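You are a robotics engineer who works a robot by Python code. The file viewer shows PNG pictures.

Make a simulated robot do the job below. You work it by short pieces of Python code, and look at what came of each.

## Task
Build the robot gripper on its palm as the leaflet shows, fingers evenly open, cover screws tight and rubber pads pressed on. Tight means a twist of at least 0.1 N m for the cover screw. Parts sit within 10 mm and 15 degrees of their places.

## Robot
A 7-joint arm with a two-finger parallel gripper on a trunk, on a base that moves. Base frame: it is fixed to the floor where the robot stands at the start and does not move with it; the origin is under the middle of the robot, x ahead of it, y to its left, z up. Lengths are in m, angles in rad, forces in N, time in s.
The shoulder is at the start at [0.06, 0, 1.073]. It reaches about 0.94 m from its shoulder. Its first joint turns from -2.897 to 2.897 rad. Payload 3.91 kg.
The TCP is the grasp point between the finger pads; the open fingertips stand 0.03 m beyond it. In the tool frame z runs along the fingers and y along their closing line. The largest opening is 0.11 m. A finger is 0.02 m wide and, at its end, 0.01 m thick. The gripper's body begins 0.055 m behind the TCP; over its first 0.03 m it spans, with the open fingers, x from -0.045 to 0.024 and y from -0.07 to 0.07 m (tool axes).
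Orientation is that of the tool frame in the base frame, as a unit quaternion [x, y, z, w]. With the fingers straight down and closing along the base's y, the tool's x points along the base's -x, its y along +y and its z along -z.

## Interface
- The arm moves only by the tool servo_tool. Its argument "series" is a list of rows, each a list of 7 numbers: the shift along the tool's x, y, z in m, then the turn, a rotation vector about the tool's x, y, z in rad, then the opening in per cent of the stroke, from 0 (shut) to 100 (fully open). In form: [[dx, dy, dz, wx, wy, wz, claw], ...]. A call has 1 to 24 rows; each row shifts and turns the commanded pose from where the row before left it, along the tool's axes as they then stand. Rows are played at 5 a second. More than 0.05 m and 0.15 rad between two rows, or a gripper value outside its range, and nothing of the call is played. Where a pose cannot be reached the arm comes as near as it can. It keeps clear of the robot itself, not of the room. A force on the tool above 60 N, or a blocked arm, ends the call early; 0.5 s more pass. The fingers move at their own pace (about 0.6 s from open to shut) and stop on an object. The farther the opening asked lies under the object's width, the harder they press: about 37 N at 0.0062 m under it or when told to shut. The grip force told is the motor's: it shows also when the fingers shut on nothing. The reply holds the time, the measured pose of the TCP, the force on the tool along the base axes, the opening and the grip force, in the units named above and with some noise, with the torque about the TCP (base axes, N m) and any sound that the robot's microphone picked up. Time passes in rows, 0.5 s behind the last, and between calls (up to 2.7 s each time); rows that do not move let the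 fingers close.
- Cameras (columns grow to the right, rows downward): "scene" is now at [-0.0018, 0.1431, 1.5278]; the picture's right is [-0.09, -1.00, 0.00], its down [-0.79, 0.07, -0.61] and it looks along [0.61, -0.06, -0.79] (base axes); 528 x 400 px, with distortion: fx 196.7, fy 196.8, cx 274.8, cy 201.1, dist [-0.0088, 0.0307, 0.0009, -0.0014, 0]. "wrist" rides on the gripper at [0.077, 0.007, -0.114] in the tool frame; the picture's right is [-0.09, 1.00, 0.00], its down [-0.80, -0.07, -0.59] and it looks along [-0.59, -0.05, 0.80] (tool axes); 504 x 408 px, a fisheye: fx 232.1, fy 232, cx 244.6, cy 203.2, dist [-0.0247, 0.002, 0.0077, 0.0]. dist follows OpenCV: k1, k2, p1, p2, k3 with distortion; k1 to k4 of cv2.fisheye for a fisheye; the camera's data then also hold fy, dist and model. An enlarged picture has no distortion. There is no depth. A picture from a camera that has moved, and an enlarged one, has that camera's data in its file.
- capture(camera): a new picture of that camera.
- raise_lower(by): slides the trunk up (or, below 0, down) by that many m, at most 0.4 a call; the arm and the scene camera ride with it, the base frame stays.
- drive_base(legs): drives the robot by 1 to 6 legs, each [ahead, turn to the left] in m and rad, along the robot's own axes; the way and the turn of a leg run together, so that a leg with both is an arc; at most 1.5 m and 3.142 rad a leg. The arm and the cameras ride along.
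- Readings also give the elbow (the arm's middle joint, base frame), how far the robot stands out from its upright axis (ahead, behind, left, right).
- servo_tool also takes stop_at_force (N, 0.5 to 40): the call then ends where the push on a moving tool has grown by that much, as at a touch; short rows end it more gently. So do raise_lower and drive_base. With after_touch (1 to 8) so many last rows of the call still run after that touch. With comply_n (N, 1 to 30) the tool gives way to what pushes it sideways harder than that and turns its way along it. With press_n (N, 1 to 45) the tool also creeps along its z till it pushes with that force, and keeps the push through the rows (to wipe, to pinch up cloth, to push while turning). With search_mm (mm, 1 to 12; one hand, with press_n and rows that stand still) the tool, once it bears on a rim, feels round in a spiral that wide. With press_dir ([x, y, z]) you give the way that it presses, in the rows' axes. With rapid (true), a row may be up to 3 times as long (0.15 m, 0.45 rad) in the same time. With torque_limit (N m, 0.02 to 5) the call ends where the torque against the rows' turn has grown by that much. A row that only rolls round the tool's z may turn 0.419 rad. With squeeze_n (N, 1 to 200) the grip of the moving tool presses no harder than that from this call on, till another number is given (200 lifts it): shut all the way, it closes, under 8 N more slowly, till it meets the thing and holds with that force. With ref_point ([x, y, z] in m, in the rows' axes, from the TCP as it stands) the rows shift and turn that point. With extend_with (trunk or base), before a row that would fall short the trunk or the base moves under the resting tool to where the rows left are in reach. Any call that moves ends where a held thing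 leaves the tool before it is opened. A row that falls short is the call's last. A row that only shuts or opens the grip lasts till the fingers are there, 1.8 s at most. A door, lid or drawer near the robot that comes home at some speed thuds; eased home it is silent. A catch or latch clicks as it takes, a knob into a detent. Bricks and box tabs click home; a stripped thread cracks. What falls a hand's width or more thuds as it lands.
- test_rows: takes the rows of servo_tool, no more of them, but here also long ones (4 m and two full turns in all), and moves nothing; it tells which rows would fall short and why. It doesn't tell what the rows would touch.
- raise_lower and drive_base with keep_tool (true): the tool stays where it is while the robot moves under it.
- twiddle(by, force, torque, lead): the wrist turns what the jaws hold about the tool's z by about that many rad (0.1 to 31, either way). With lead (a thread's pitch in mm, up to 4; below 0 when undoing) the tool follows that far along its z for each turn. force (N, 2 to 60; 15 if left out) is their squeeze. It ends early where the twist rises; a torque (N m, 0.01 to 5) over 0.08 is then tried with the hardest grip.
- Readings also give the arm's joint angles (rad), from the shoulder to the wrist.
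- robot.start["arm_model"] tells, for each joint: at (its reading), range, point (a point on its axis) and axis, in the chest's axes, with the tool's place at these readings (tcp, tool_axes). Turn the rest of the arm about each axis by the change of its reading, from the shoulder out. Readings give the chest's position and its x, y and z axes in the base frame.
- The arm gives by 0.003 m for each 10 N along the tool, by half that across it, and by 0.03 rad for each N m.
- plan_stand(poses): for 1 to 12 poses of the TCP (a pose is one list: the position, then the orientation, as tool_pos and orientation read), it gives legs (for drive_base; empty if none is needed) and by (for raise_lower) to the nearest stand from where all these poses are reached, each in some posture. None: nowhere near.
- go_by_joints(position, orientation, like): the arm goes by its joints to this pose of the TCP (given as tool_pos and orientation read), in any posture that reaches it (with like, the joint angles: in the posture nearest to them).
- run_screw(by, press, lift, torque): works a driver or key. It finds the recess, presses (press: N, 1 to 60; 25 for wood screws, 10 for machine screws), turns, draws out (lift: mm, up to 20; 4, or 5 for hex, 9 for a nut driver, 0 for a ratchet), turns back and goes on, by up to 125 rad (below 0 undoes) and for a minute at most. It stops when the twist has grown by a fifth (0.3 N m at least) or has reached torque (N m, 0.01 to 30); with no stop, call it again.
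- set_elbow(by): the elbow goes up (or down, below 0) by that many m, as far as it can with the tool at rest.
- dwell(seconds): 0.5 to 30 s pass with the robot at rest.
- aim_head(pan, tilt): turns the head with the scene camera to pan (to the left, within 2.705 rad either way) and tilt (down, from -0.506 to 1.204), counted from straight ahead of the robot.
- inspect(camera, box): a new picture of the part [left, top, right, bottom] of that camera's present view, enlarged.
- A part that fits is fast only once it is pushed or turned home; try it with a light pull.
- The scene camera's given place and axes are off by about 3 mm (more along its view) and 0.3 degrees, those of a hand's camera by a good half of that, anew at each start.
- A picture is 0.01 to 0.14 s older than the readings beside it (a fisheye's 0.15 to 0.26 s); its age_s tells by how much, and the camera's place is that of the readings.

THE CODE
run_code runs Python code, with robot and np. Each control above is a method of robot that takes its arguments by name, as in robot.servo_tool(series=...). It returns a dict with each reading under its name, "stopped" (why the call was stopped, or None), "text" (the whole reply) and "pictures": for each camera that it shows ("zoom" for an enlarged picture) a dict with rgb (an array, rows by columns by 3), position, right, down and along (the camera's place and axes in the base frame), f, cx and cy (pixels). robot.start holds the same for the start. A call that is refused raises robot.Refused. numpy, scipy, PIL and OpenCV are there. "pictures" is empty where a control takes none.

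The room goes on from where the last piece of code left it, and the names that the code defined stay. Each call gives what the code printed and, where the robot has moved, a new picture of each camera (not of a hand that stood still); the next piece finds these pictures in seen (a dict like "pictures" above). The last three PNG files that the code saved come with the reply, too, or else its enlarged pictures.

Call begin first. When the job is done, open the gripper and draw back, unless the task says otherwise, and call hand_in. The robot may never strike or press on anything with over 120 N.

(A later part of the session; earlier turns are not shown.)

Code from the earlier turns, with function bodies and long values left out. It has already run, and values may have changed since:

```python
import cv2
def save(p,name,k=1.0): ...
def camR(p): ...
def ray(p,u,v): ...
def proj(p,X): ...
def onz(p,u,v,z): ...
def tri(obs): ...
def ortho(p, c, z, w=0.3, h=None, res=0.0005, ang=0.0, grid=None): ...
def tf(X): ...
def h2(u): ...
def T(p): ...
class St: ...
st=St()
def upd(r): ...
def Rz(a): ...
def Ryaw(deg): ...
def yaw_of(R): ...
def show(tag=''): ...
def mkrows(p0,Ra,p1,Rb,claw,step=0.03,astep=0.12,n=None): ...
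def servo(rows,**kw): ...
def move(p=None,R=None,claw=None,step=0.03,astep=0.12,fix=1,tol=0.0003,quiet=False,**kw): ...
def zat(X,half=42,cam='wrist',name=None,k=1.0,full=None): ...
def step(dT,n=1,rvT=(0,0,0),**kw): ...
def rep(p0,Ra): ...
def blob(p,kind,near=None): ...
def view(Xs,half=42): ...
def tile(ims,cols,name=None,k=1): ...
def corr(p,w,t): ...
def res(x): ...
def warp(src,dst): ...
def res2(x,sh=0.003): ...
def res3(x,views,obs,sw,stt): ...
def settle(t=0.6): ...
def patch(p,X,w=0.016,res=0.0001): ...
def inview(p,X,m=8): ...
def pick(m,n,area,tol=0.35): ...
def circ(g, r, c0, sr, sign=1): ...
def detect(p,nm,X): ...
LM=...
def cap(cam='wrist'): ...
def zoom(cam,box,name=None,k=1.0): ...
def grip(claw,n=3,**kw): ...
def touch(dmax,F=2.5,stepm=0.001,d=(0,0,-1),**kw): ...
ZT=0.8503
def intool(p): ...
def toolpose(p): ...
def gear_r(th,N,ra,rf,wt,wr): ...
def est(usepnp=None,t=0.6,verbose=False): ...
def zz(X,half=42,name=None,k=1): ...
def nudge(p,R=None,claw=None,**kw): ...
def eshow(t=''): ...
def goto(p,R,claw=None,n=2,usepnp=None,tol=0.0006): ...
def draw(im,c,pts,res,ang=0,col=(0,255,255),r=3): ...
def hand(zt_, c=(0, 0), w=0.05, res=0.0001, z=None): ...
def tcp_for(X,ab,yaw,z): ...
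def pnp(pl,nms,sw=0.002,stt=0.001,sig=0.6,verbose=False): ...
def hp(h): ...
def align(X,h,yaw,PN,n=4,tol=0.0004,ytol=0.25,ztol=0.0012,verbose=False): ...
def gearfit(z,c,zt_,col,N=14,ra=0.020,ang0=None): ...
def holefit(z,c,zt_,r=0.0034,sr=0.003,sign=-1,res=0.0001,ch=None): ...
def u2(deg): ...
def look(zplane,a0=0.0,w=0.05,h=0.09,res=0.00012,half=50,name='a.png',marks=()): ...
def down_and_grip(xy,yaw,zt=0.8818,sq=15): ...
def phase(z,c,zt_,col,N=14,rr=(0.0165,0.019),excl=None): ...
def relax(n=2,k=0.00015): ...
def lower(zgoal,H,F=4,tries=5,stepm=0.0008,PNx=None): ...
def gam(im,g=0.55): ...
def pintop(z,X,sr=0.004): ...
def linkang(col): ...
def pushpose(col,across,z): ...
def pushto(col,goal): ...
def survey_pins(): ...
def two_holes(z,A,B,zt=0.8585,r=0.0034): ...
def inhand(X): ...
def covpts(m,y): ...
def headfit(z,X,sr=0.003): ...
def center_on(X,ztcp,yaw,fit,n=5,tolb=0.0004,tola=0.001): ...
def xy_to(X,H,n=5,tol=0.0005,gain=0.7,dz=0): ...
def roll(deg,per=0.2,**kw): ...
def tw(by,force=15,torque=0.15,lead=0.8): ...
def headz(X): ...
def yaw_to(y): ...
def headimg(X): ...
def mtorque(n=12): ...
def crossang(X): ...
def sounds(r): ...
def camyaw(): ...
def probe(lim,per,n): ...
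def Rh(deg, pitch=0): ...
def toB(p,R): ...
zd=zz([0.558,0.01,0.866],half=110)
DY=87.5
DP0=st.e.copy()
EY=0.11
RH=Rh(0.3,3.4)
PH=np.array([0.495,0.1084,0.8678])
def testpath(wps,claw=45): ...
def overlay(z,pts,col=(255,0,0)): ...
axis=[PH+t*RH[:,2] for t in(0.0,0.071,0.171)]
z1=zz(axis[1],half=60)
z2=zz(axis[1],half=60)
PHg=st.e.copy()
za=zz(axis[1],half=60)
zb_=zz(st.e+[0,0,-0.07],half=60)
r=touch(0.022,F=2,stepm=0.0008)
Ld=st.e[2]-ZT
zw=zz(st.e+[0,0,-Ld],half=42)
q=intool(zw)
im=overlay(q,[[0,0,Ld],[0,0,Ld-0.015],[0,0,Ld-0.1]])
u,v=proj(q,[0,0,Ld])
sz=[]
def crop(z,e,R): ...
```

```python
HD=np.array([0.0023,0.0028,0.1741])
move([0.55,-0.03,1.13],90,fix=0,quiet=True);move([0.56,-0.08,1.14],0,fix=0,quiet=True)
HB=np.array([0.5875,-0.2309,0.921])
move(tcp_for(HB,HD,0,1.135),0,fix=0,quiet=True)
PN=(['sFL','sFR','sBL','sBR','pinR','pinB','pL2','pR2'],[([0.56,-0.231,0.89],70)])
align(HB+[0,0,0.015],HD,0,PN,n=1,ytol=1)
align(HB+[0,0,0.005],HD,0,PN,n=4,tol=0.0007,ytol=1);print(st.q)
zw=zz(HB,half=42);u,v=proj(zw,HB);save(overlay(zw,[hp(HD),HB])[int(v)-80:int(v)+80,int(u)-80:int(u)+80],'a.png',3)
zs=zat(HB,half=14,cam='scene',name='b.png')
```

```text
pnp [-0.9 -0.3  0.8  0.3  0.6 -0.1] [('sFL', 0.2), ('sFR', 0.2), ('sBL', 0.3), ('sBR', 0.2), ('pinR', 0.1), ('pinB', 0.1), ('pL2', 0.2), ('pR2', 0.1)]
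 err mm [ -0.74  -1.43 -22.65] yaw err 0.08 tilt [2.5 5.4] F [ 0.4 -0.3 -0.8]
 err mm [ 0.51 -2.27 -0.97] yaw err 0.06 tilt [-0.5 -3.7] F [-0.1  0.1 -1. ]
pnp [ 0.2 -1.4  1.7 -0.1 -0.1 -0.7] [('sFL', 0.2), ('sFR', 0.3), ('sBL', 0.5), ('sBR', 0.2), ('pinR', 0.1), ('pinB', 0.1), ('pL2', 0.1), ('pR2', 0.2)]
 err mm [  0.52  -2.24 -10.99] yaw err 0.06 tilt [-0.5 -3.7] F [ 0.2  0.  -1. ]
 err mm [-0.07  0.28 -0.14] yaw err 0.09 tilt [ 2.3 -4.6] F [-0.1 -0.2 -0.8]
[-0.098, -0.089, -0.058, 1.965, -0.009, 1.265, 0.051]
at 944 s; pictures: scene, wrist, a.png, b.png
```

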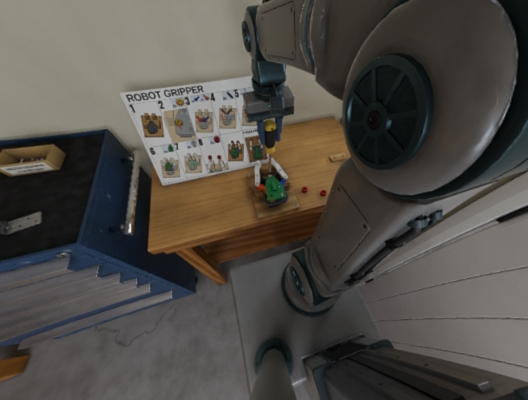

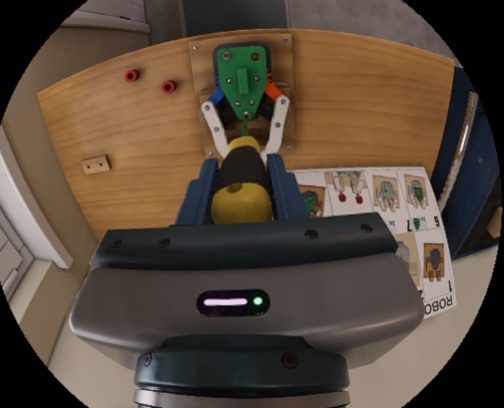

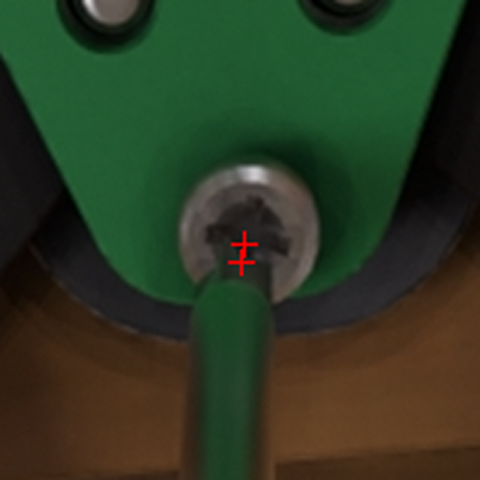

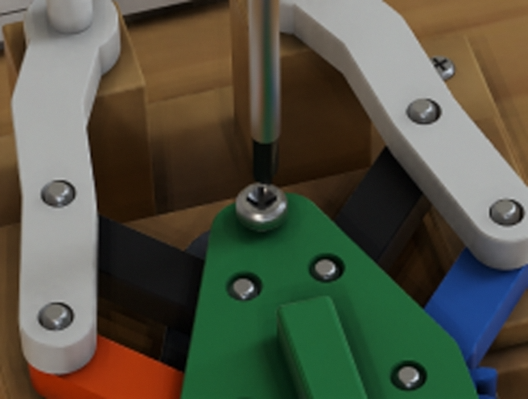

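```python
r=upd(robot.run_screw(by=35,press=10,lift=4,torque=0.17));print(r['text'])
est(PN);eshow();print(hp(HD)*1000)
zs=zat(HB,half=14,cam='scene',name='b.png')
```

```text
time: 1003.6
tool_pos: [0.6195, 0.1135, 1.0962]
orientation: [0.664, 0.747, 0.0, -0.006]
wrist_force: [0.2, -0.1, -0.2]
wrist_torque: [0.02, 0.01, 0.01]
opening: 0.0329
finger_force: 36.2
joint angles: [0.03, -0.086, 0.061, 1.974, 0.017, 1.255, 2.039]
elbow: [0.3363, -0.0819, 1.3761]
trunk travel left (down, up): [-0.438, 0.172]
robot x, y, heading: [0.2794, -0.116, 0.563]
stands out: [0.472, 0.252, 0.258, 0.258]
chest position: [0.2819, -0.1176, 0.9929]
chest axes: [[0.8467, 0.532, 0.0], [-0.532, 0.8467, -0.0001], [0.0, 0.0001, 1.0]]
head pan, tilt: [-0.3, 1.0]
turned: 14.661
 est [ 586.4 -230.7 1095.9] yaw -114.93 tilt [-1.5 13. ] F [ 0.1  0.2 -0.5] M [-0.02 -0.01  0.01] open 0.0329 ff 36.0
[ 587.6941 -231.6615  921.721 ]
at 1004 s; pictures: scene, wrist, b.png
```

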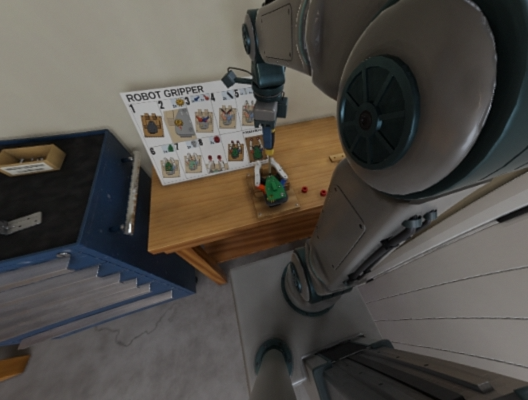

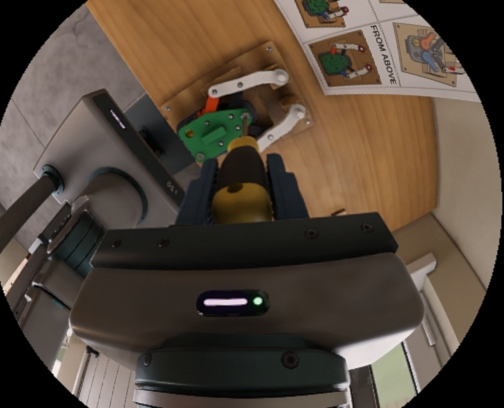

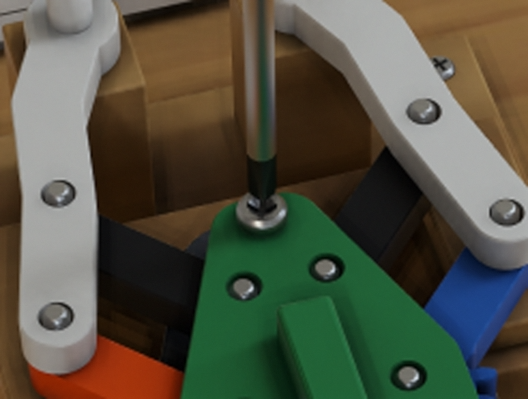

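```python
HB[2]=0.9195
def tipview(X):
    zw=zz(X,half=42);u,v=proj(zw,X);return cv2.resize(overlay(zw,[hp(HD),X,hp(HD*[0.91,0.91,1]-[0,0,0.015])])[int(v)-70:int(v)+90,int(u)-70:int(u)+70],None,fx=3,fy=3,interpolation=cv2.INTER_CUBIC)
step([0,0,0.004]);est(PN)
y=yaw_of(st.eR);align(HB+[0,0,0.0055],HD,y,PN,n=3,tol=0.0008,ytol=1)
i0=tipview(HB)
r=upd(robot.run_screw(by=20,press=10,lift=4,torque=0.17));print(sounds(r),r['stopped'],r['time'])
est(PN);eshow();print(hp(HD)*1000);tile([i0,tipview(HB)],2,'a.png')
zs=zat(HB,half=14,cam='scene',name='b.png')
```

```text
pnp [ 1.6 -0.3  1.8  0.2 -0.6 -0.6] [('sFL', 1.3), ('pinB', 0.2), ('pL2', 0.2), ('pR2', 0.3)]
 err mm [ 0.16  1.03 -0.61] yaw err 0.00 tilt [-1.3 12.3] F [ 0.2 -0.1 -0.6]
 err mm [-0.95 -0.25  1.02] yaw err 0.06 tilt [-4.8  1.9] F [-0.4 -0.1 -1.1]
 err mm [ 0.92  0.09 -0.52] yaw err -0.00 tilt [ 3.4 -1. ] F [ 0.1 -0.1 -0.7]
 err mm [-0.61  0.24 -0.29] yaw err -0.02 tilt [ 3.5 -1.2] F [-0.   0.1 -1. ]
['turned: 1.134', 'stopped: the twist has grown'] the twist has grown 1042.7
 est [ 587.7 -231.  1090. ] yaw 31.21 tilt [ -8.7 -10.9] F [-0.5  0.2  0.1] M [0.01 0.09 0.03] open 0.0328 ff 35.4
[ 586.7409 -229.2684  915.8243]
at 1043 s; pictures: scene, wrist, a.png, b.png
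```

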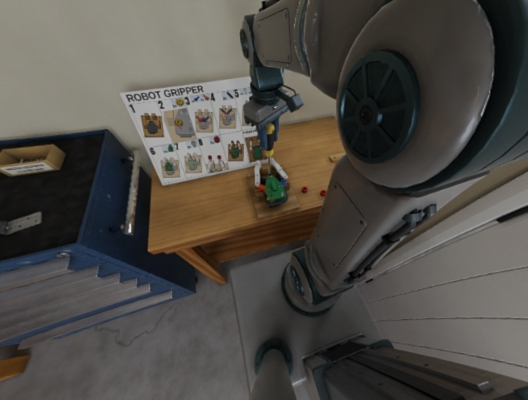

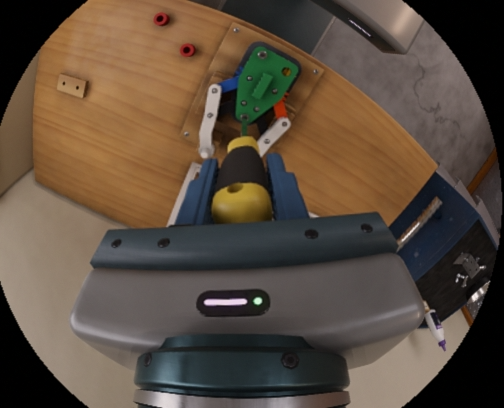

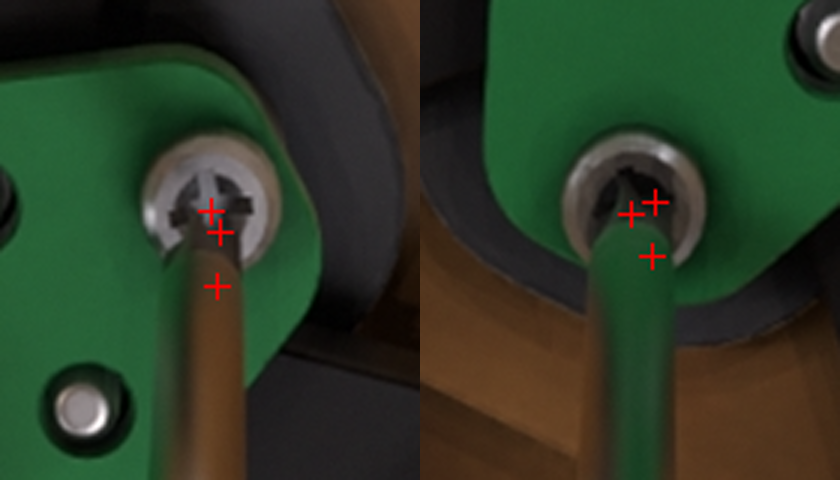

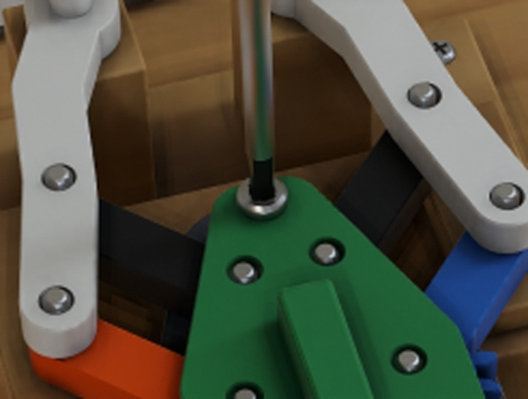

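```python
HD=np.array([0.0025,0.0013,0.1741])
def slowturn(n,per,lim,press=10):
    y0=yaw_of(st.R);r=servo([[0,0,0,0,0,per,0.]]*n,torque_limit=lim,press_n=press,ref_point=[-HD[0],HD[1],HD[2]])
    Mt=st.M-np.cross(st.R@np.array([-HD[0],HD[1],HD[2]]),st.F)
    print('turned %.1f'%(y0-yaw_of(st.R)),'M',np.round(st.M,2),'F',np.round(st.F,1),'Mz about tip %.2f'%Mt[2],'z %.1f'%(st.p[2]*1000),sounds(r));return r
servo([[0,0,0,0,0,0,0.]]*6,press_n=10);show()
for i in range(4):
    r=slowturn(8,0.006,0.14)
    if r['stopped']: break
M,F,s_=mtorque(6);print(M,F)
est(PN);save(tipview(HB),'a.png')
```

```text
p [ 0.5877 -0.2308  1.0903] yaw 31.29 zax [-0.006  -0.01   -0.9999] F [-0.2 -0.3 10.2] M [0.01 0.07 0.05] open 0.0328 ff 35.8 stop None
turned 2.6 M [-0.05  0.07  0.04] F [-0.6 -0.4  9.2] Mz about tip 0.04 z 1090.3 []
turned 2.6 M [-0.04  0.06  0.04] F [-0.4  0.3 10.2] Mz about tip 0.04 z 1089.7 []
turned 2.7 M [-0.02  0.1   0.08] F [-1.7  0.6  9.2] Mz about tip 0.08 z 1089.7 []
turned 1.7 M [-0.01  0.06  0.  ] F [-0.5  0.7  1. ] Mz about tip -0.00 z 1090.0 ['stopped in row 6: the torque grew by the amount asked; the commanded pose is now the measured one']
[0.0099 0.0919 0.0433] [-0.3088  0.0934 -0.115 ]
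at 1057 s; pictures: scene, wrist, a.png
```

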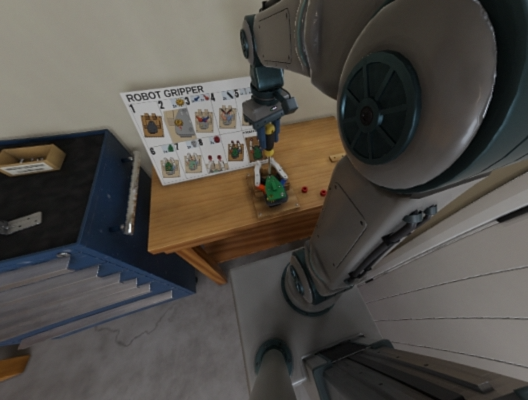

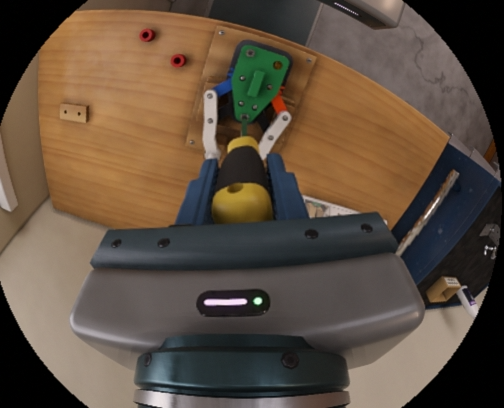

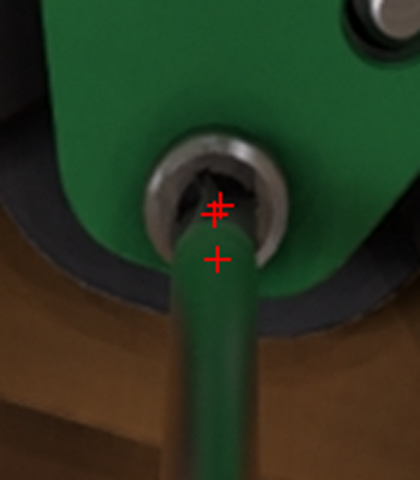

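```python
r=step([0,0,0.008],n=4,stop_at_force=6);print(r['stopped']);step([0,0,0.02]);est(PN)
HF_=np.array([0.5041,-0.2484,0.9192])
move(tcp_for(HF_,HD,10,1.12),10,fix=0,quiet=True)
PN=(['sFL','sFR','pinR','pinB','pL2','pR2'],[([0.53,-0.231,0.89],65)])
align(HF_+[0,0,0.014],HD,10,PN,n=1,ytol=1)
align(HF_+[0,0,0.005],HD,10,PN,n=4,tol=0.0007,ytol=1);print(st.q)
i0=tipview(HF_);save(i0,'a.png')
zs=zat(HF_,half=14,cam='scene',name='b.png')
```

```text
stopped in row 3: the force on the tool changed by as much as was asked; the commanded pose now lies on the row's line, as far along as the tool got
pnp [-0.5 -0.5  0.1 -0.   0.8 -0.4] [('sFL', 0.3), ('sFR', 0.7), ('pinR', 0.3), ('pinB', 0.6)]
 err mm [  1.72  -1.54 -10.92] yaw err 0.09 tilt [ 0.6 -0.4] F [ 0.2 -0.3 -0.7]
 err mm [-0.04  1.2  -1.01] yaw err 0.05 tilt [ 1.5 -1.1] F [ 0.1  0.1 -0.8]
pnp [ 0.1 -0.5  0.4 -0.2  0.3 -0.7] [('sFL', 0.3), ('sFR', 0.5), ('pinR', 0.1), ('pL2', 0.9), ('pR2', 1.4)]
 err mm [-0.05  1.23 -9.89] yaw err 0.03 tilt [ 1.4 -1.3] F [ 0.1 -0.2 -0.9]
 err mm [ 0.66 -0.98 -0.05] yaw err 0.10 tilt [ 0.9 -1.5] F [-0.1 -0.1 -0.9]
 err mm [-0.9   0.53  0.16] yaw err 0.06 tilt [ 0.8 -0.7] F [-0.1  0.1 -0.8]
 err mm [-0.91  0.52  0.17] yaw err 0.05 tilt [ 0.8 -0.7] F [ 0.1 -0.  -0.7]
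 err mm [ 0.27  0.01 -0.63] yaw err 0.10 tilt [ 2.5 -2.5] F [ 0.1  0.3 -0.6]
[-0.03, -0.314, -0.031, 2.171, -0.012, 1.285, -0.166]
at 1067 s; pictures: scene, wrist, a.png, b.png
```

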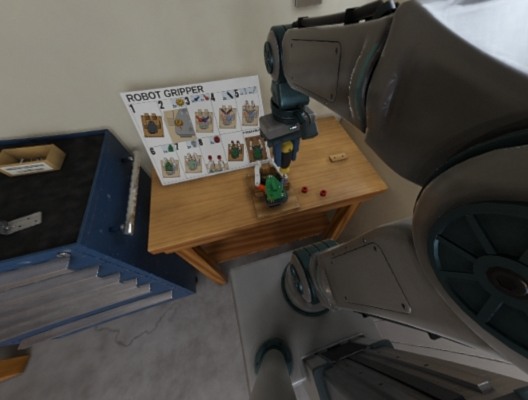

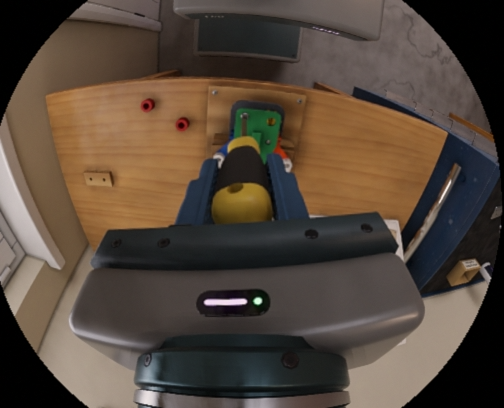

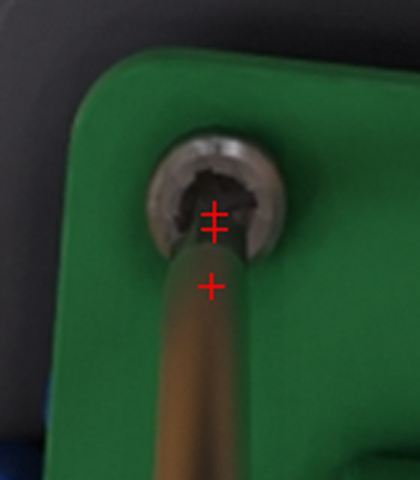

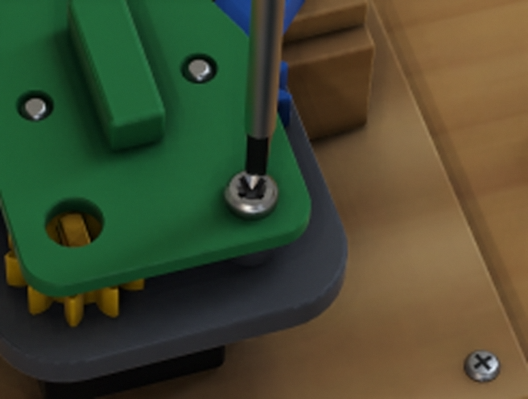

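```python
r=upd(robot.run_screw(by=7,press=10,lift=4,torque=0.17));print(sounds(r),r['stopped'],r['time'])
est(PN);eshow();print(hp(HD)*1000);tile([i0,tipview(HF_)],2,'a.png')
zs=zat(HF_,half=14,cam='scene',name='b.png')
```

```text
['turned: 0.087', 'stopped: the twist has grown'] the twist has grown 1082.4
 est [ 502.6 -247.6 1090. ] yaw 2.78 tilt [-2.6 -7.1] F [0.1 0.3 0.1] M [-0.04 -0.02 -0.02] open 0.0328 ff 36.1
[ 504.5658 -247.4385  915.8627]
at 1083 s; pictures: scene, wrist, a.png, b.png
```

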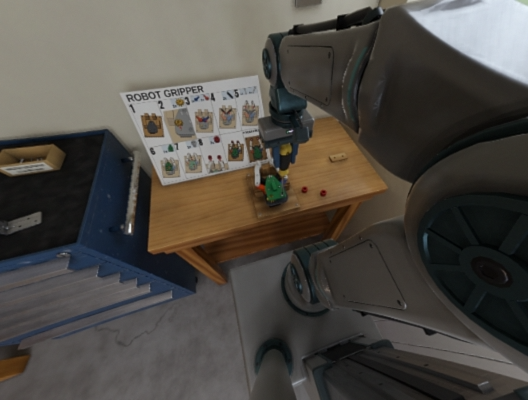

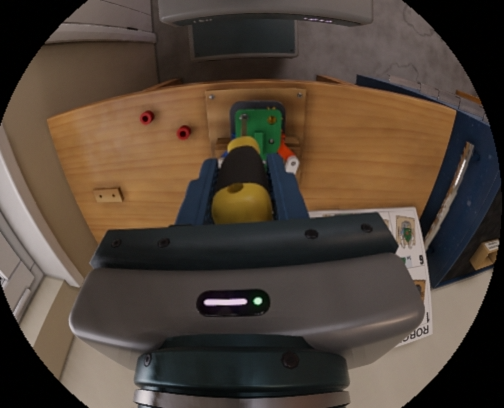

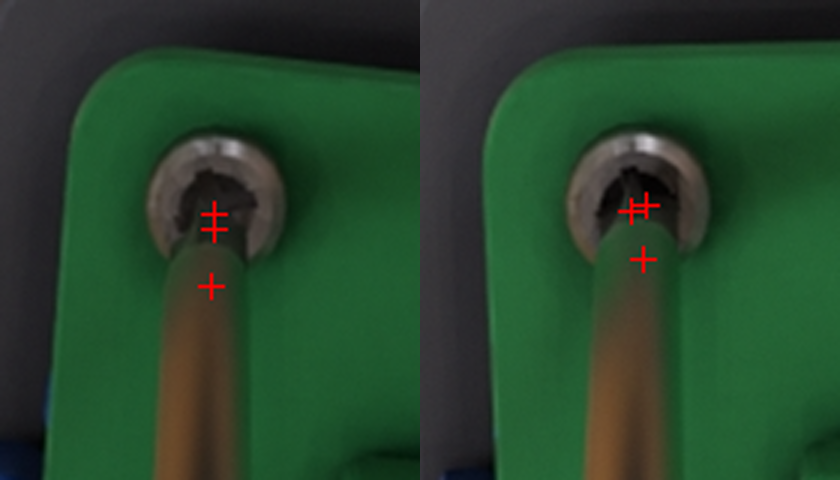

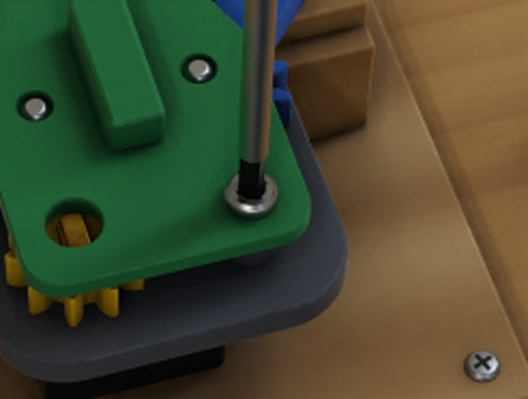

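```python
servo([[0,0,0,0,0,0,0.]]*6,press_n=10);show()
for i in range(5):
    r=slowturn(8,0.006,0.14)
    if r['stopped']: break
M,F,s_=mtorque(6);print(M,F)
est(PN);save(tipview(HF_),'a.png')
```

```text
p [ 0.5028 -0.2475  1.0898] yaw 2.86 zax [-0.0039 -0.0072 -1.    ] F [-0.2 -0.7  8.9] M [-0.03  0.05  0.  ] open 0.0328 ff 35.7 stop None
turned 2.5 M [0.03 0.1  0.01] F [-1.   0.5 10. ] Mz about tip 0.01 z 1090.3 []
turned 2.7 M [0.01 0.04 0.04] F [0.1 0.  6.6] Mz about tip 0.04 z 1089.1 []
turned 1.9 M [ 0.02 -0.02  0.04] F [ 0.3 -0.2 -0.2] Mz about tip 0.04 z 1090.4 ['stopped in row 7: the torque grew by the amount asked; the commanded pose is now the measured one']
[-0.0127 -0.0078  0.0567] [0.1872 0.1153 0.0733]
at 1094 s; pictures: scene, wrist, a.png
```

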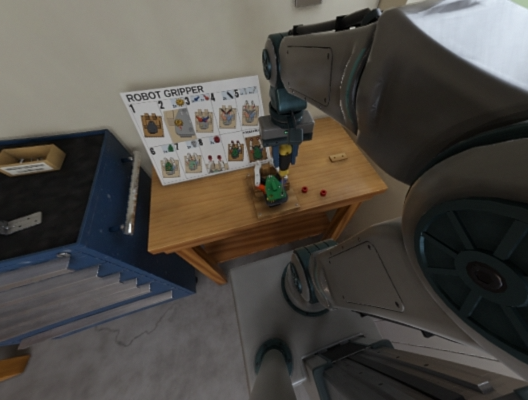

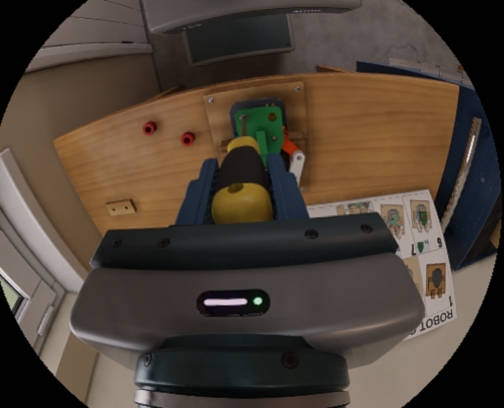

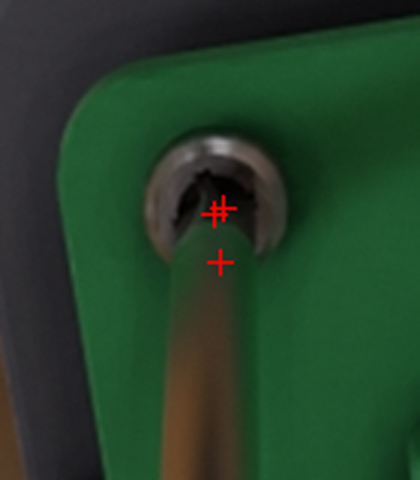

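```python
servo([[0,0,0,0,0,-0.008,0.]]*3,ref_point=[-HD[0],HD[1],HD[2]])
r=step([0,0,0.008],n=8,stop_at_force=8);print(r['stopped']);r=step([0,0,0.03],n=3);show()
move([0.55,-0.08,1.13],0,fix=0,quiet=True);move([0.55,0.0,1.10],Ryaw(90),fix=0,quiet=True);move([0.55,0.06,1.10],Ryaw(179.9),fix=0,quiet=True);print(st.q)
testpath([([0.47,EY,1.06],RH),(PH+[0,0,0.03],RH),(PH,RH)],claw=0)
move([0.47,EY,1.06],RH,fix=0,astep=0.08);move(PHg+[0,0,0.04],RH,fix=0,quiet=True);est();print(st.e,st.eR[:,2],st.q)
save(zz(st.e+st.eR[:,2]*0.07,half=60),'a.png')
```

```text
None
 p [ 0.5024 -0.2483  1.1269] yaw -3.09 zax [-0.0024 -0.0076 -1.    ] F [-0.3  0.1 -1.7] M [ 0.    0.02 -0.02] open 0.0328 ff 35.6 stop None
[-0.291, 0.155, 0.546, 1.707, -0.087, 1.295, -2.279]
every row is in reach
move p [0.4724 0.11   1.0597] yaw 178.30 zax [ 0.9979  0.0057 -0.0641] F [-0.2  0.6 -1.4] M [0.   0.02 0.03] open 0.0328 ff 35.1 stop None
[0.4945 0.111  0.9073] [ 0.9979  0.0071 -0.0641] [-1.054, 0.744, 0.405, 2.299, -1.812, 1.738, -0.195]
at 1113 s; pictures: scene, wrist, a.png
```

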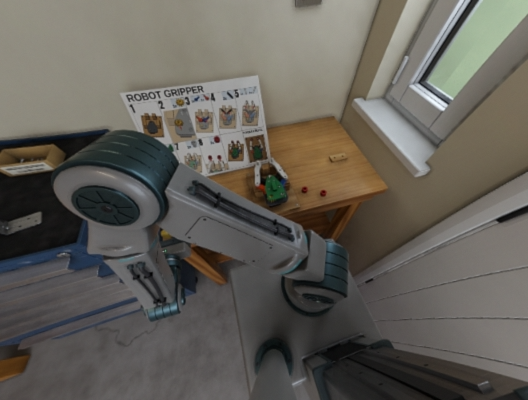

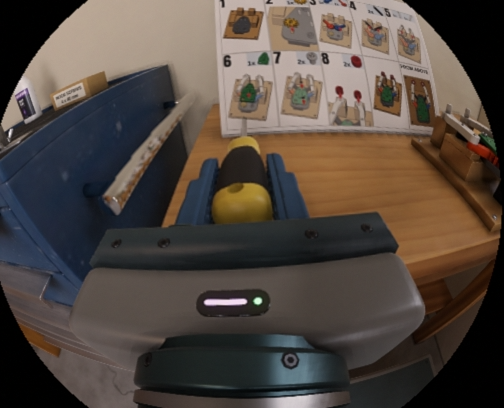

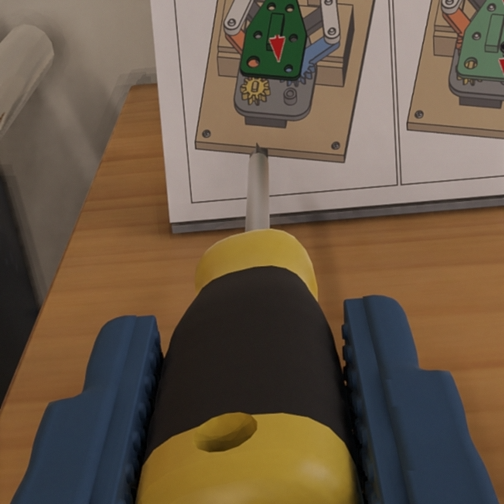

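```python
nudge(PHg+[0,0,0.008],RH,step=0.01);est()
r=touch(0.012,F=2,stepm=0.0007);est();print(r['stopped'],st.e,st.Fm)
grip(34,n=3);grip(45,n=3);settle(1.5);step([0,0,0.05],n=4)
move([0.46,EY,1.0],RH,fix=0,quiet=True);move([0.50,EY,1.02],Ryaw(179),fix=0,astep=0.08,quiet=True);move([0.52,EY,1.02],Ryaw(90),fix=0,quiet=True);move([0.56,EY,0.98],0,claw=100,fix=0,quiet=True);est()
e1=zz([0.55,EY,0.866],half=100);save(draw(ortho(e1,[0.56,EY],0.8667,w=0.08,h=0.24,res=0.00025),[0.56,EY],[[0.462,EY],[0.514,EY],[0.66,EY]],0.00025),'a.png')
```

```text
stopped in row 15: the force on the tool changed by as much as was asked; the commanded pose now lies on the row's line, as far along as the tool got [0.4935 0.1071 0.8669] [ 0.2941 -0.4176  0.87  ]
at 1135 s; pictures: scene, wrist, a.png
```

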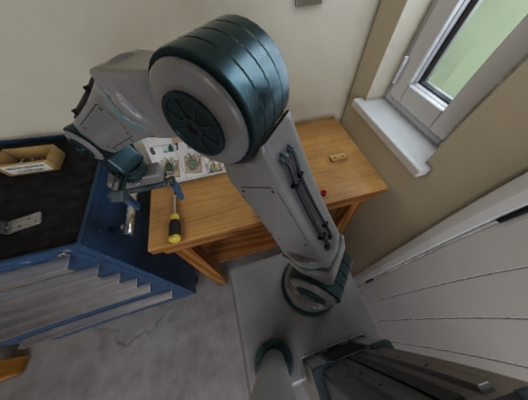

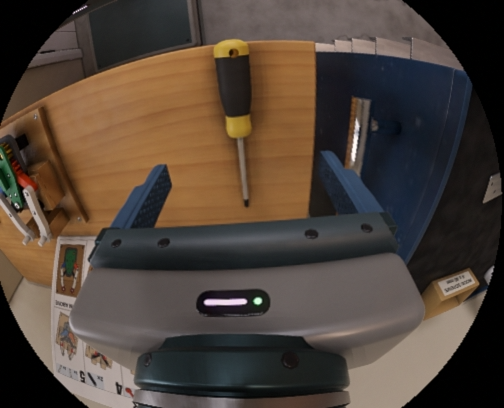

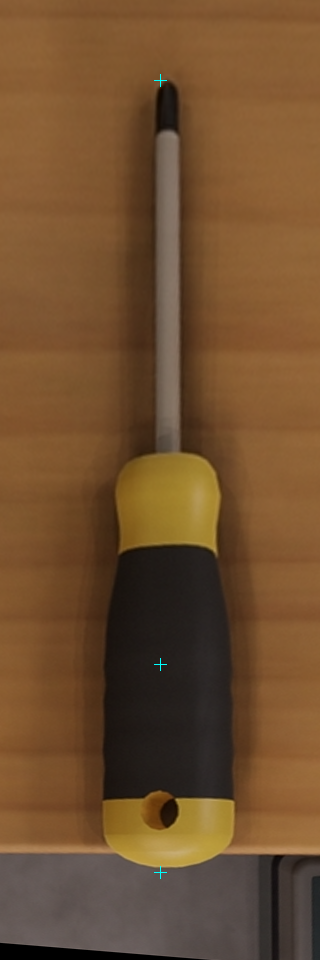

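```python
g=np.array([0.515,0.1078,0.8667])
move([g[0],g[1],0.95],0,claw=44,fix=0,quiet=True);goto([g[0],g[1],0.92],0,n=1)
down_and_grip(g,0,zt=0.887,sq=12)
step([0,0,0.043],n=4);move([0.514,0.0,0.93],0,fix=0,quiet=True);move([0.514,0.0,0.93],DY,fix=0,quiet=True);move([DP0[0],DP0[1],0.92],87.3,fix=0,quiet=True)
goto([DP0[0],DP0[1],0.893],87.3,n=1)
r=touch(0.012,F=2,stepm=0.0007);est();eshow();print(r['stopped'])
grip(33,n=3);grip(44,n=3);settle(1.5);step([0,0,0.06],n=4)
move([0.557,0.03,0.99],87.6,fix=0,quiet=True);est()
zd2=zz([0.558,0.01,0.866],half=110);tile([ortho(z,[0.558,0.01],0.8668,w=0.25,h=0.06,res=0.0003) for z in(zd,zd2)],1,'a.png');
```

```text
est [515.5 107.  919.9] yaw -0.04 tilt [-7.8 -5.6] F [ 0.  -0.1  0.3] M [ 0.01 -0.06 -0.02] open 0.0481 ff 0.1
down est [515.5 107.7 887.8] yaw -0.08 tilt [3.7 2.8] F [ 0.   0.3 -0.1] M [ 0.   -0.04 -0.02] open 0.0481 ff 0.1
held est [515.  107.2 887.8] yaw -0.01 tilt [ 2.5 -0.6] F [-0.2 -0.4  0.1] M [ 0.    0.02 -0.02] open 0.0324 ff 37.0
 est [558.  -34.2 893.3] yaw 86.84 tilt [2.  1.4] F [-0.1 -0.4 -0.7] M [-0.03 -0.01  0.01] open 0.0324 ff 36.2
 est [558.1 -34.8 887.9] yaw 86.92 tilt [2.2 3.5] F [ 0.2 -0.2  0.4] M [0.01 0.01 0.  ] open 0.0324 ff 36.8
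stopped in row 9: the force on the tool changed by as much as was asked; the commanded pose now lies on the row's line, as far along as the tool got
at 1161 s; pictures: scene, wrist, a.png
```

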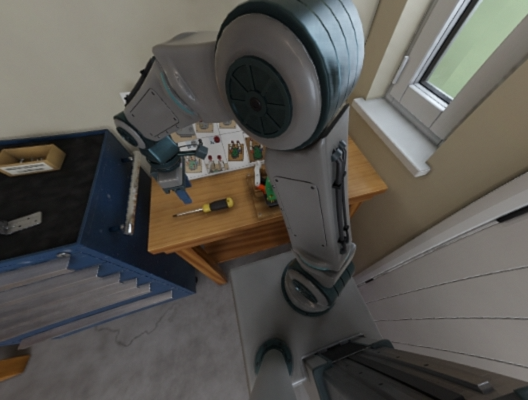

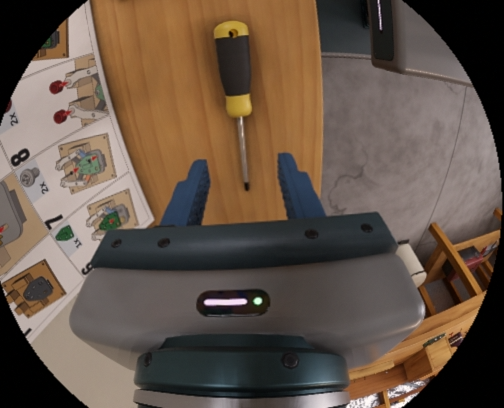

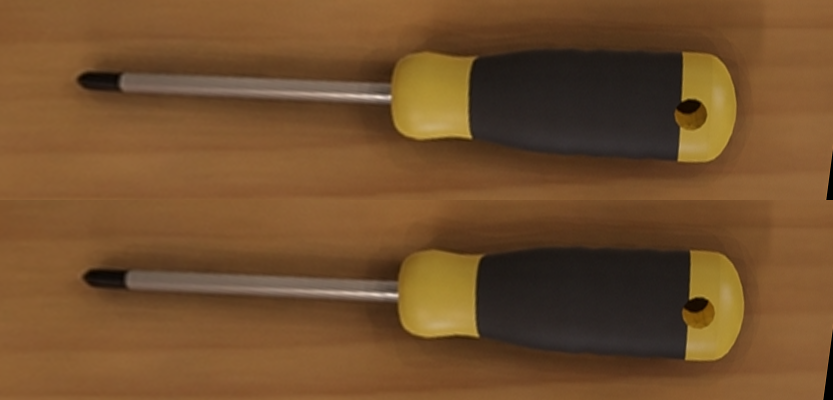

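```python
PC=(['sFL','sFR','sBL','sBR','pL2','pR2','pinR','pinB'],[([0.58,-0.231,0.89],110)])
TL=np.array([0.652,-0.205,0.934]);TR=np.array([0.652,-0.258,0.934]);tv=[]
move([0.58,-0.12,1.03],70,claw=100,fix=0,quiet=True)
for p,y in [([0.645,-0.205,1.02],75),([0.66,-0.231,1.02],0),([0.645,-0.26,1.02],-75)]:
    move(p,y,fix=0,quiet=True);est(PC,verbose=True);tv.append(zz((TL+TR)/2,half=50))
tile([gam(patch(z,X,0.03,0.0001)[0],1.2) for X in(TL,TR) for z in tv],3,'a.png')
PD=[np.array([0.5375,-0.3462,0.866]),np.array([0.5025,-0.408,0.866])];dv=[]
for p,y in [([0.60,-0.375,0.98],0),([0.52,-0.375,0.96],0)]:
    move([p[0],p[1],1.0],y,fix=0,quiet=True);move(p,y,fix=0,quiet=True);est();dv.append([zz(X) for X in PD])
tile([patch(z,X,0.036,0.00012)[0] for v in dv for z,X in zip(v,PD)],4,'b.png',0.85);
```

```text
pnp [-1.  -0.5  0.3  0.2  0.9  0.5] [('sFL', 0.4), ('sFR', 0.1), ('sBR', 0.2), ('pL2', 0.3), ('pR2', 0.3), ('pinR', 0.0), ('pinB', 0.0)]
pnp [-1.2  0.2 -0.1  0.9  1.2 -0.3] [('sBR', 1.4), ('pL2', 0.8), ('pR2', 0.1), ('pinR', 0.3), ('pinB', 0.1)]
pnp [-0.2  0.8  0.8  1.2  0.2 -0.4] [('sFL', 0.3), ('sFR', 0.1), ('sBL', 0.7), ('sBR', 0.3), ('pL2', 0.2), ('pR2', 0.2), ('pinR', 0.1), ('pinB', 0.2)]
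at 1177 s; pictures: scene, wrist, a.png, b.png
```

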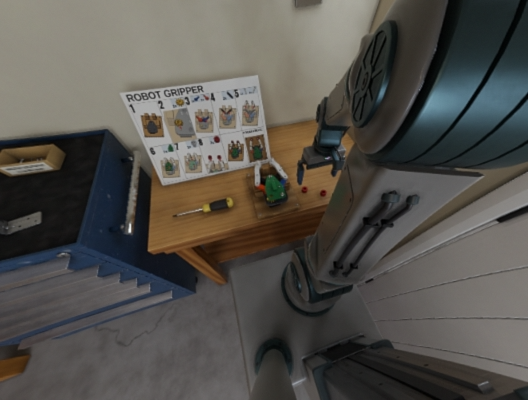

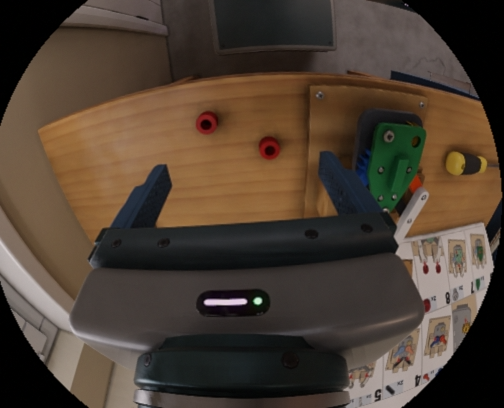

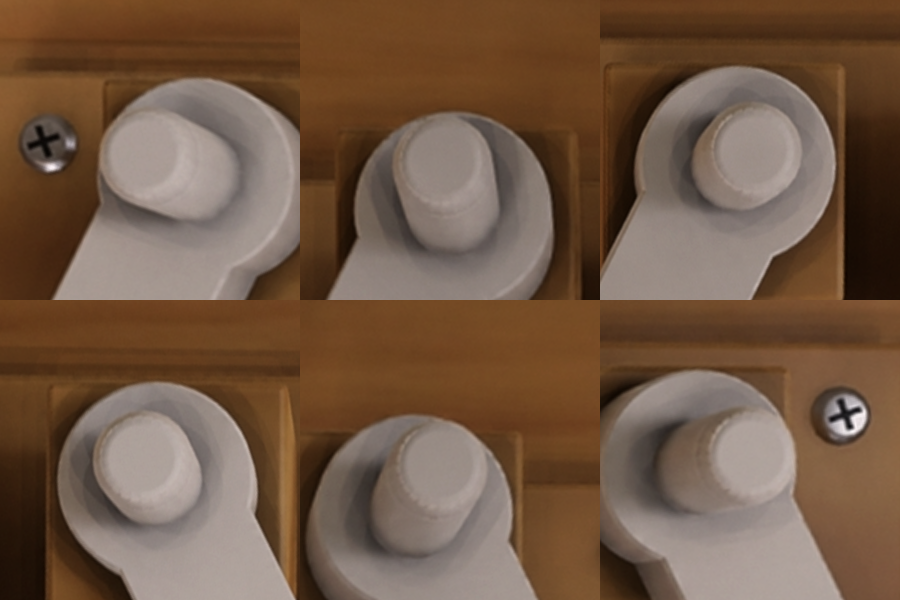

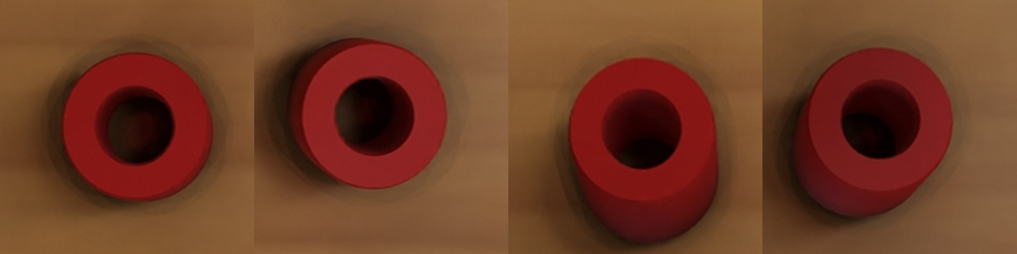

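```python
def tri_patch(zs,X,pts,w,res):
    ob=[]
    for z,c in zip(zs,pts):
        _,back=patch(z,X,w,res);ob.append((z,*proj(z,back(c))))
    return tri(ob)
TLn,e=tri_patch(tv,TL,[(143,156),(142,157),(156,143)],0.03,0.0001);print(TLn*1000,e*1000)
TRn,e=tri_patch(tv,TR,[(142,157),(140,161),(154,150)],0.03,0.0001);print(TRn*1000,e*1000)
for j in range(2):
    ob=[(v[j],*proj(v[j],holefit(v[j],PD[j],0.866,0.0055,ch=0)[0])) for v in dv];P,e=tri(ob);print(P*1000,e*1000);PD[j]=P
TL,TR=TLn,TRn
mid=(LM['pinR'][1]+LM['pinB'][1])/2-0.0007*1.13
print('tips from the centre line',(TL[1]-mid)*1000,(TR[1]-mid)*1000)
```

```text
[ 651.6037 -204.8015  935.0535] [0.3852 0.8231 1.1855]
[ 651.2449 -257.3795  934.8993] [0.1226 0.7917 0.9079]
[ 537.8953 -347.0212  864.4216] [0.0448 0.0448]
[ 503.9163 -407.0584  864.8802] [0.1325 0.1325]
tips from the centre line 26.547782219853573 -26.030225352739244
at 1177 s; pictures: none, as the robot has not moved
```

```python
ZPD=0.8646
padfit=lambda z,X: holefit(z,X,ZPD,0.0055,ch=0)
def pickpad(P):
    move([P[0],P[1],0.97],0,claw=28,fix=0,quiet=True);goto([P[0],P[1],0.91],0,n=0)
    X,z=center_on([P[0],P[1],ZPD],0.8843,0,padfit,n=3,tolb=0.001,tola=0.0012)
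    grip(0,n=1,squeeze_n=10);grip(0,n=3,squeeze_n=200);est();eshow()
    z,im=look(ZPD,0,w=0.05,h=0.05,res=0.0001,half=42,name=None);X=padfit(z,X)[0];H=inhand(X);print(H)
    step([0,0,0.1],n=4);return H,im
H,im=pickpad(PD[0])
PN=(['sFL','sFR','sBL','sBR','pL2','pR2','pinR','pinB'],[([0.60,-0.231,0.90],110)])
move([0.58,-0.33,1.02],0,fix=0,quiet=True);move(tcp_for(TL,H,0,1.02),0,fix=0,quiet=True)
align(TL+[0,0,0.04],H,0,PN,n=1,ytol=1)
z=zz(TL);im2=draw(gam(patch(z,[TL[0],TL[1],0.9345],0.04,0.00008)[0],1.1),TL,[TL],0.00008);tile([im,im2],2,'a.png');
```

```text
est [ 537.5 -347.3  912.2] yaw -0.23 tilt [-2.5 -1.1] F [ 0.1  0.2 -0.1] M [ 0.01 -0.01 -0.01] open 0.0309 ff 0.1
  off a,b 1.15 0.39 z 912.2 tilt [-2.5 -1.1]
  off a,b 1.55 -0.04 z 882.8 tilt [ 2.9 -3.2]
  off a,b -0.20 0.28 z 883.9 tilt [ 2.4 -4.1]
 est [ 538.4 -347.9  883.6] yaw 0.43 tilt [ 2.  -4.5] F [-0.3 -0.1  0.2] M [-0.04 -0.01 -0.02] open 0.0195 ff 36.9
[-0.0001  0.0001  0.0333]
pnp [-0.9  0.4  0.  -0.   0.5  0.8] [('sFL', 0.2), ('sFR', 0.1), ('sBL', 0.5), ('sBR', 0.4), ('pL2', 0.1), ('pR2', 0.2), ('pinR', 0.3), ('pinB', 0.1)]
 err mm [  0.98  -0.44 -16.78] yaw err 0.13 tilt [ 3.  -4.2] F [-0.3 -0.2 -0.2]
 err mm [-0.65  1.86  1.75] yaw err 0.10 tilt [-4.4  3.5] F [0.1 0.1 0.1]
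at 1190 s; pictures: scene, wrist, a.png
```

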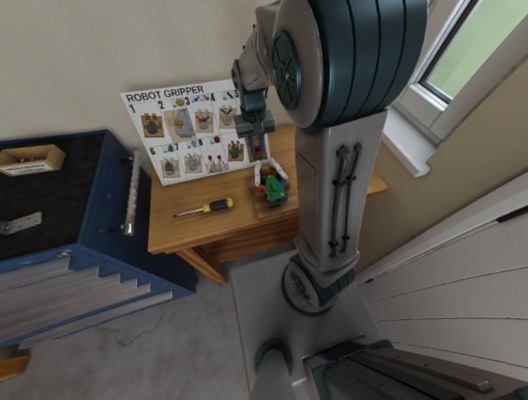

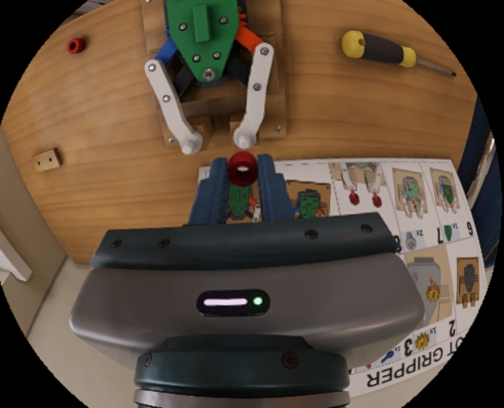

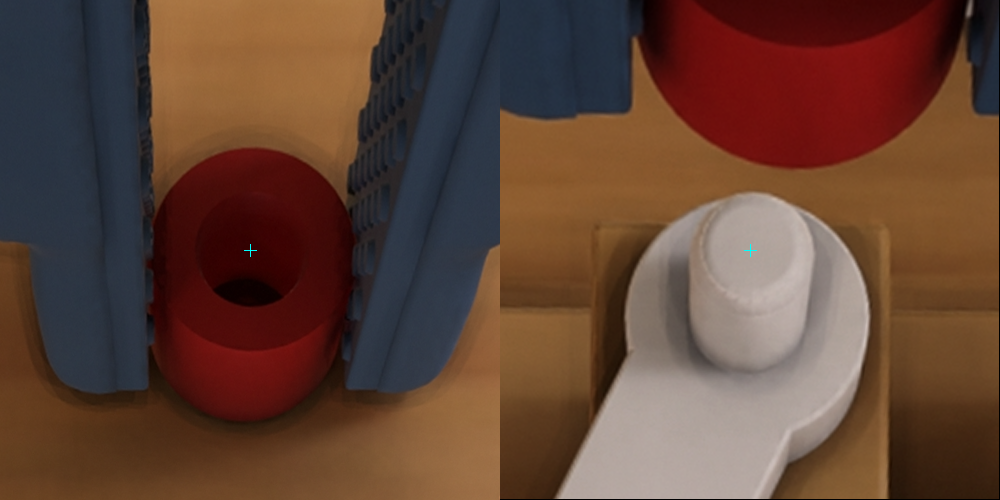

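```python
TL=np.array([0.6519,-0.2049,0.935])
PN=(['sFL','sFR','sBL','sBR','pL2','pR2','pinR','pinB'],[([0.61,-0.231,0.90],110)])
align(TL+[0,0,0.010],H,0,PN,n=1,ytol=1)
align(TL+[0,0,0.002],H,0,PN,n=4,tol=0.0006,ytol=1,verbose=True)
r=touch(0.018,F=4,stepm=0.0006);est(PN);eshow();print(sounds(r),hp(H)*1000)
z,im=look(hp(H)[2]+0.0143,0,w=0.05,h=0.05,res=0.0001,half=42,name=None);save(gam(im,0.7),'a.png')
zs=zat(TL,half=16,cam='scene',name='b.png')
```

```text
pnp [-0.9  1.5 -0.3  1.1  0.3 -0.9] [('sFR', 0.3), ('sBL', 0.7), ('sBR', 0.5), ('pL2', 0.4), ('pR2', 0.2), ('pinR', 0.1), ('pinB', 0.2)]
 err mm [ -0.28   1.76 -28.45] yaw err 0.09 tilt [-4.3  3.7] F [-0.5 -0.   0. ]
 err mm [ 0.75 -0.66 -0.39] yaw err 0.06 tilt [ 2.4 -0. ] F [ 0.1  0.4 -0.2]
pnp [-1.  -0.2  0.2 -0.5  1.2 -0.3] [('sBL', 0.9), ('pL2', 0.2), ('pR2', 0.1), ('pinR', 0.1), ('pinB', 0.1)]
 err mm [ 0.82 -0.58 -8.21] yaw err 0.05 tilt [ 2.3 -0.1] F [-0.2  0.   0. ]
pnp [-1.1 -0.   0.5  0.3  1.4  0.1] [('sBL', 0.6), ('pL2', 0.2), ('pR2', 0.2), ('pinR', 0.3), ('pinB', 0.1)]
 err mm [-0.74  0.97  0.04] yaw err 0.03 tilt [4. 1.] F [-0.3 -0.1 -0.4]
pnp [-1.   0.1  0.5  0.4  0.8  0.2] [('sBL', 0.5), ('pL2', 0.2), ('pR2', 0.2), ('pinR', 0.3), ('pinB', 0.1)]
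 err mm [-1.15 -0.22  0.88] yaw err 0.03 tilt [ 3.1 -0.5] F [-0.3  0.3  0.2]
pnp [-0.9  0.1  0.4  0.6  1.   0.6] [('sBL', 0.3), ('pL2', 0.1), ('pR2', 0.1), ('pinR', 0.0), ('pinB', 0.1)]
 err mm [-0.23 -0.64  0.3 ] yaw err 0.05 tilt [ 2.2 -0.3] F [0.2 0.1 0. ]
pnp [-0.8  0.1  0.4  0.6  0.9  0.7] [('sBL', 0.3), ('pL2', 0.1), ('pR2', 0.3), ('pinR', 0.0), ('pinB', 0.1)]
 err mm [-0.27 -0.57  0.48] yaw err 0.05 tilt [ 2.2 -0.3] F [-0.2  0.3 -0.1]
 est [ 652.2 -205.   954.5] yaw -0.09 tilt [4.3 0.5] F [0.1 0.  0.8] M [ 0.04 -0.01  0.01] open 0.0195 ff 36.7
["stopped in row 4: the force on the tool changed by as much as was asked; the commanded pose now lies on the row's line, as far along as the tool got"] [ 652.2345 -204.7913  921.2065]
at 1203 s; pictures: scene, wrist, a.png, b.png
```

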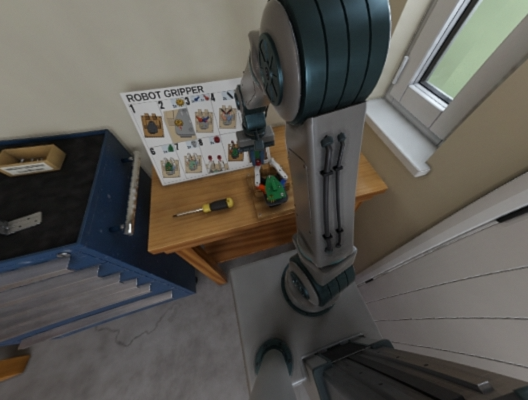

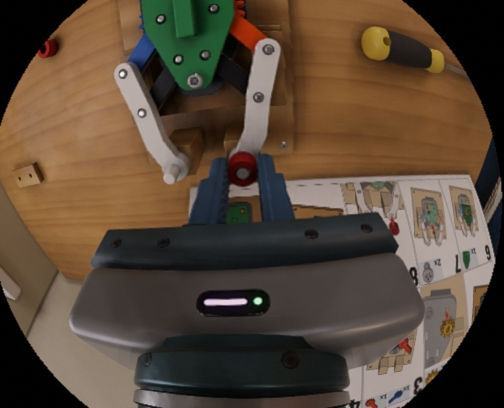

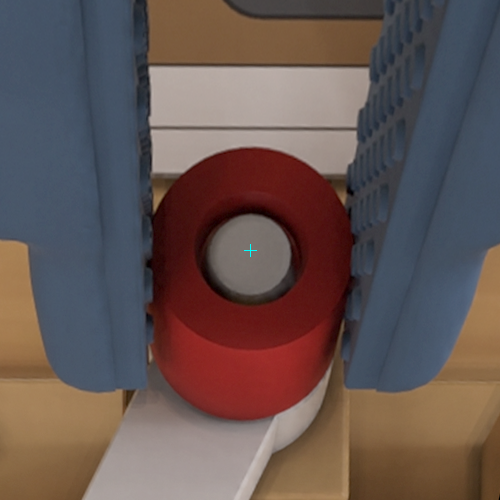

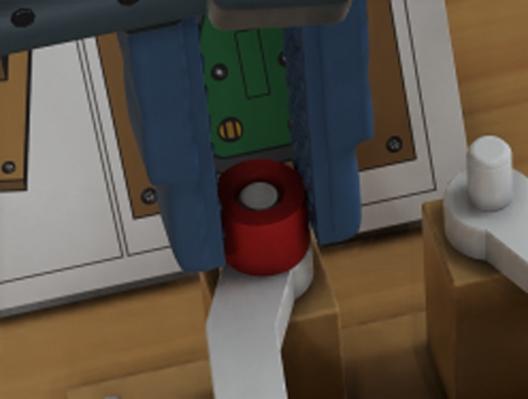

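```python
def press(N,n=10):
    r=servo([[0,0,0,0,0,0,float(st.claw)]]*n,press_n=N);ss=sounds(r);est(PN);print('press',N,'bottom %.2f'%(hp(H)[2]*1000),'F',np.round(st.Fm,1),ss);return r
press(10);press(20);press(28)
r=servo([[0,0,0,0,0,0,0.]]*10,press_n=1);est(PN);print(hp(H)*1000,st.Fm)
z,im=look(hp(H)[2]+0.0143,0,w=0.05,h=0.05,res=0.0001,half=42,name=None);save(gam(im,0.7),'a.png')
zs=zat(TL,half=16,cam='scene',name='b.png')
```

```text
press 10 bottom 921.09 F [-0.5 -0.5  9.8] []
press 20 bottom 922.12 F [-0.3  1.4 19. ] []
press 28 bottom 916.83 F [ 0.4  0.5 27.1] []
[ 652.4639 -205.109   916.8318] [0.179 0.042 2.35 ]
at 1214 s; pictures: scene, wrist, a.png, b.png
```

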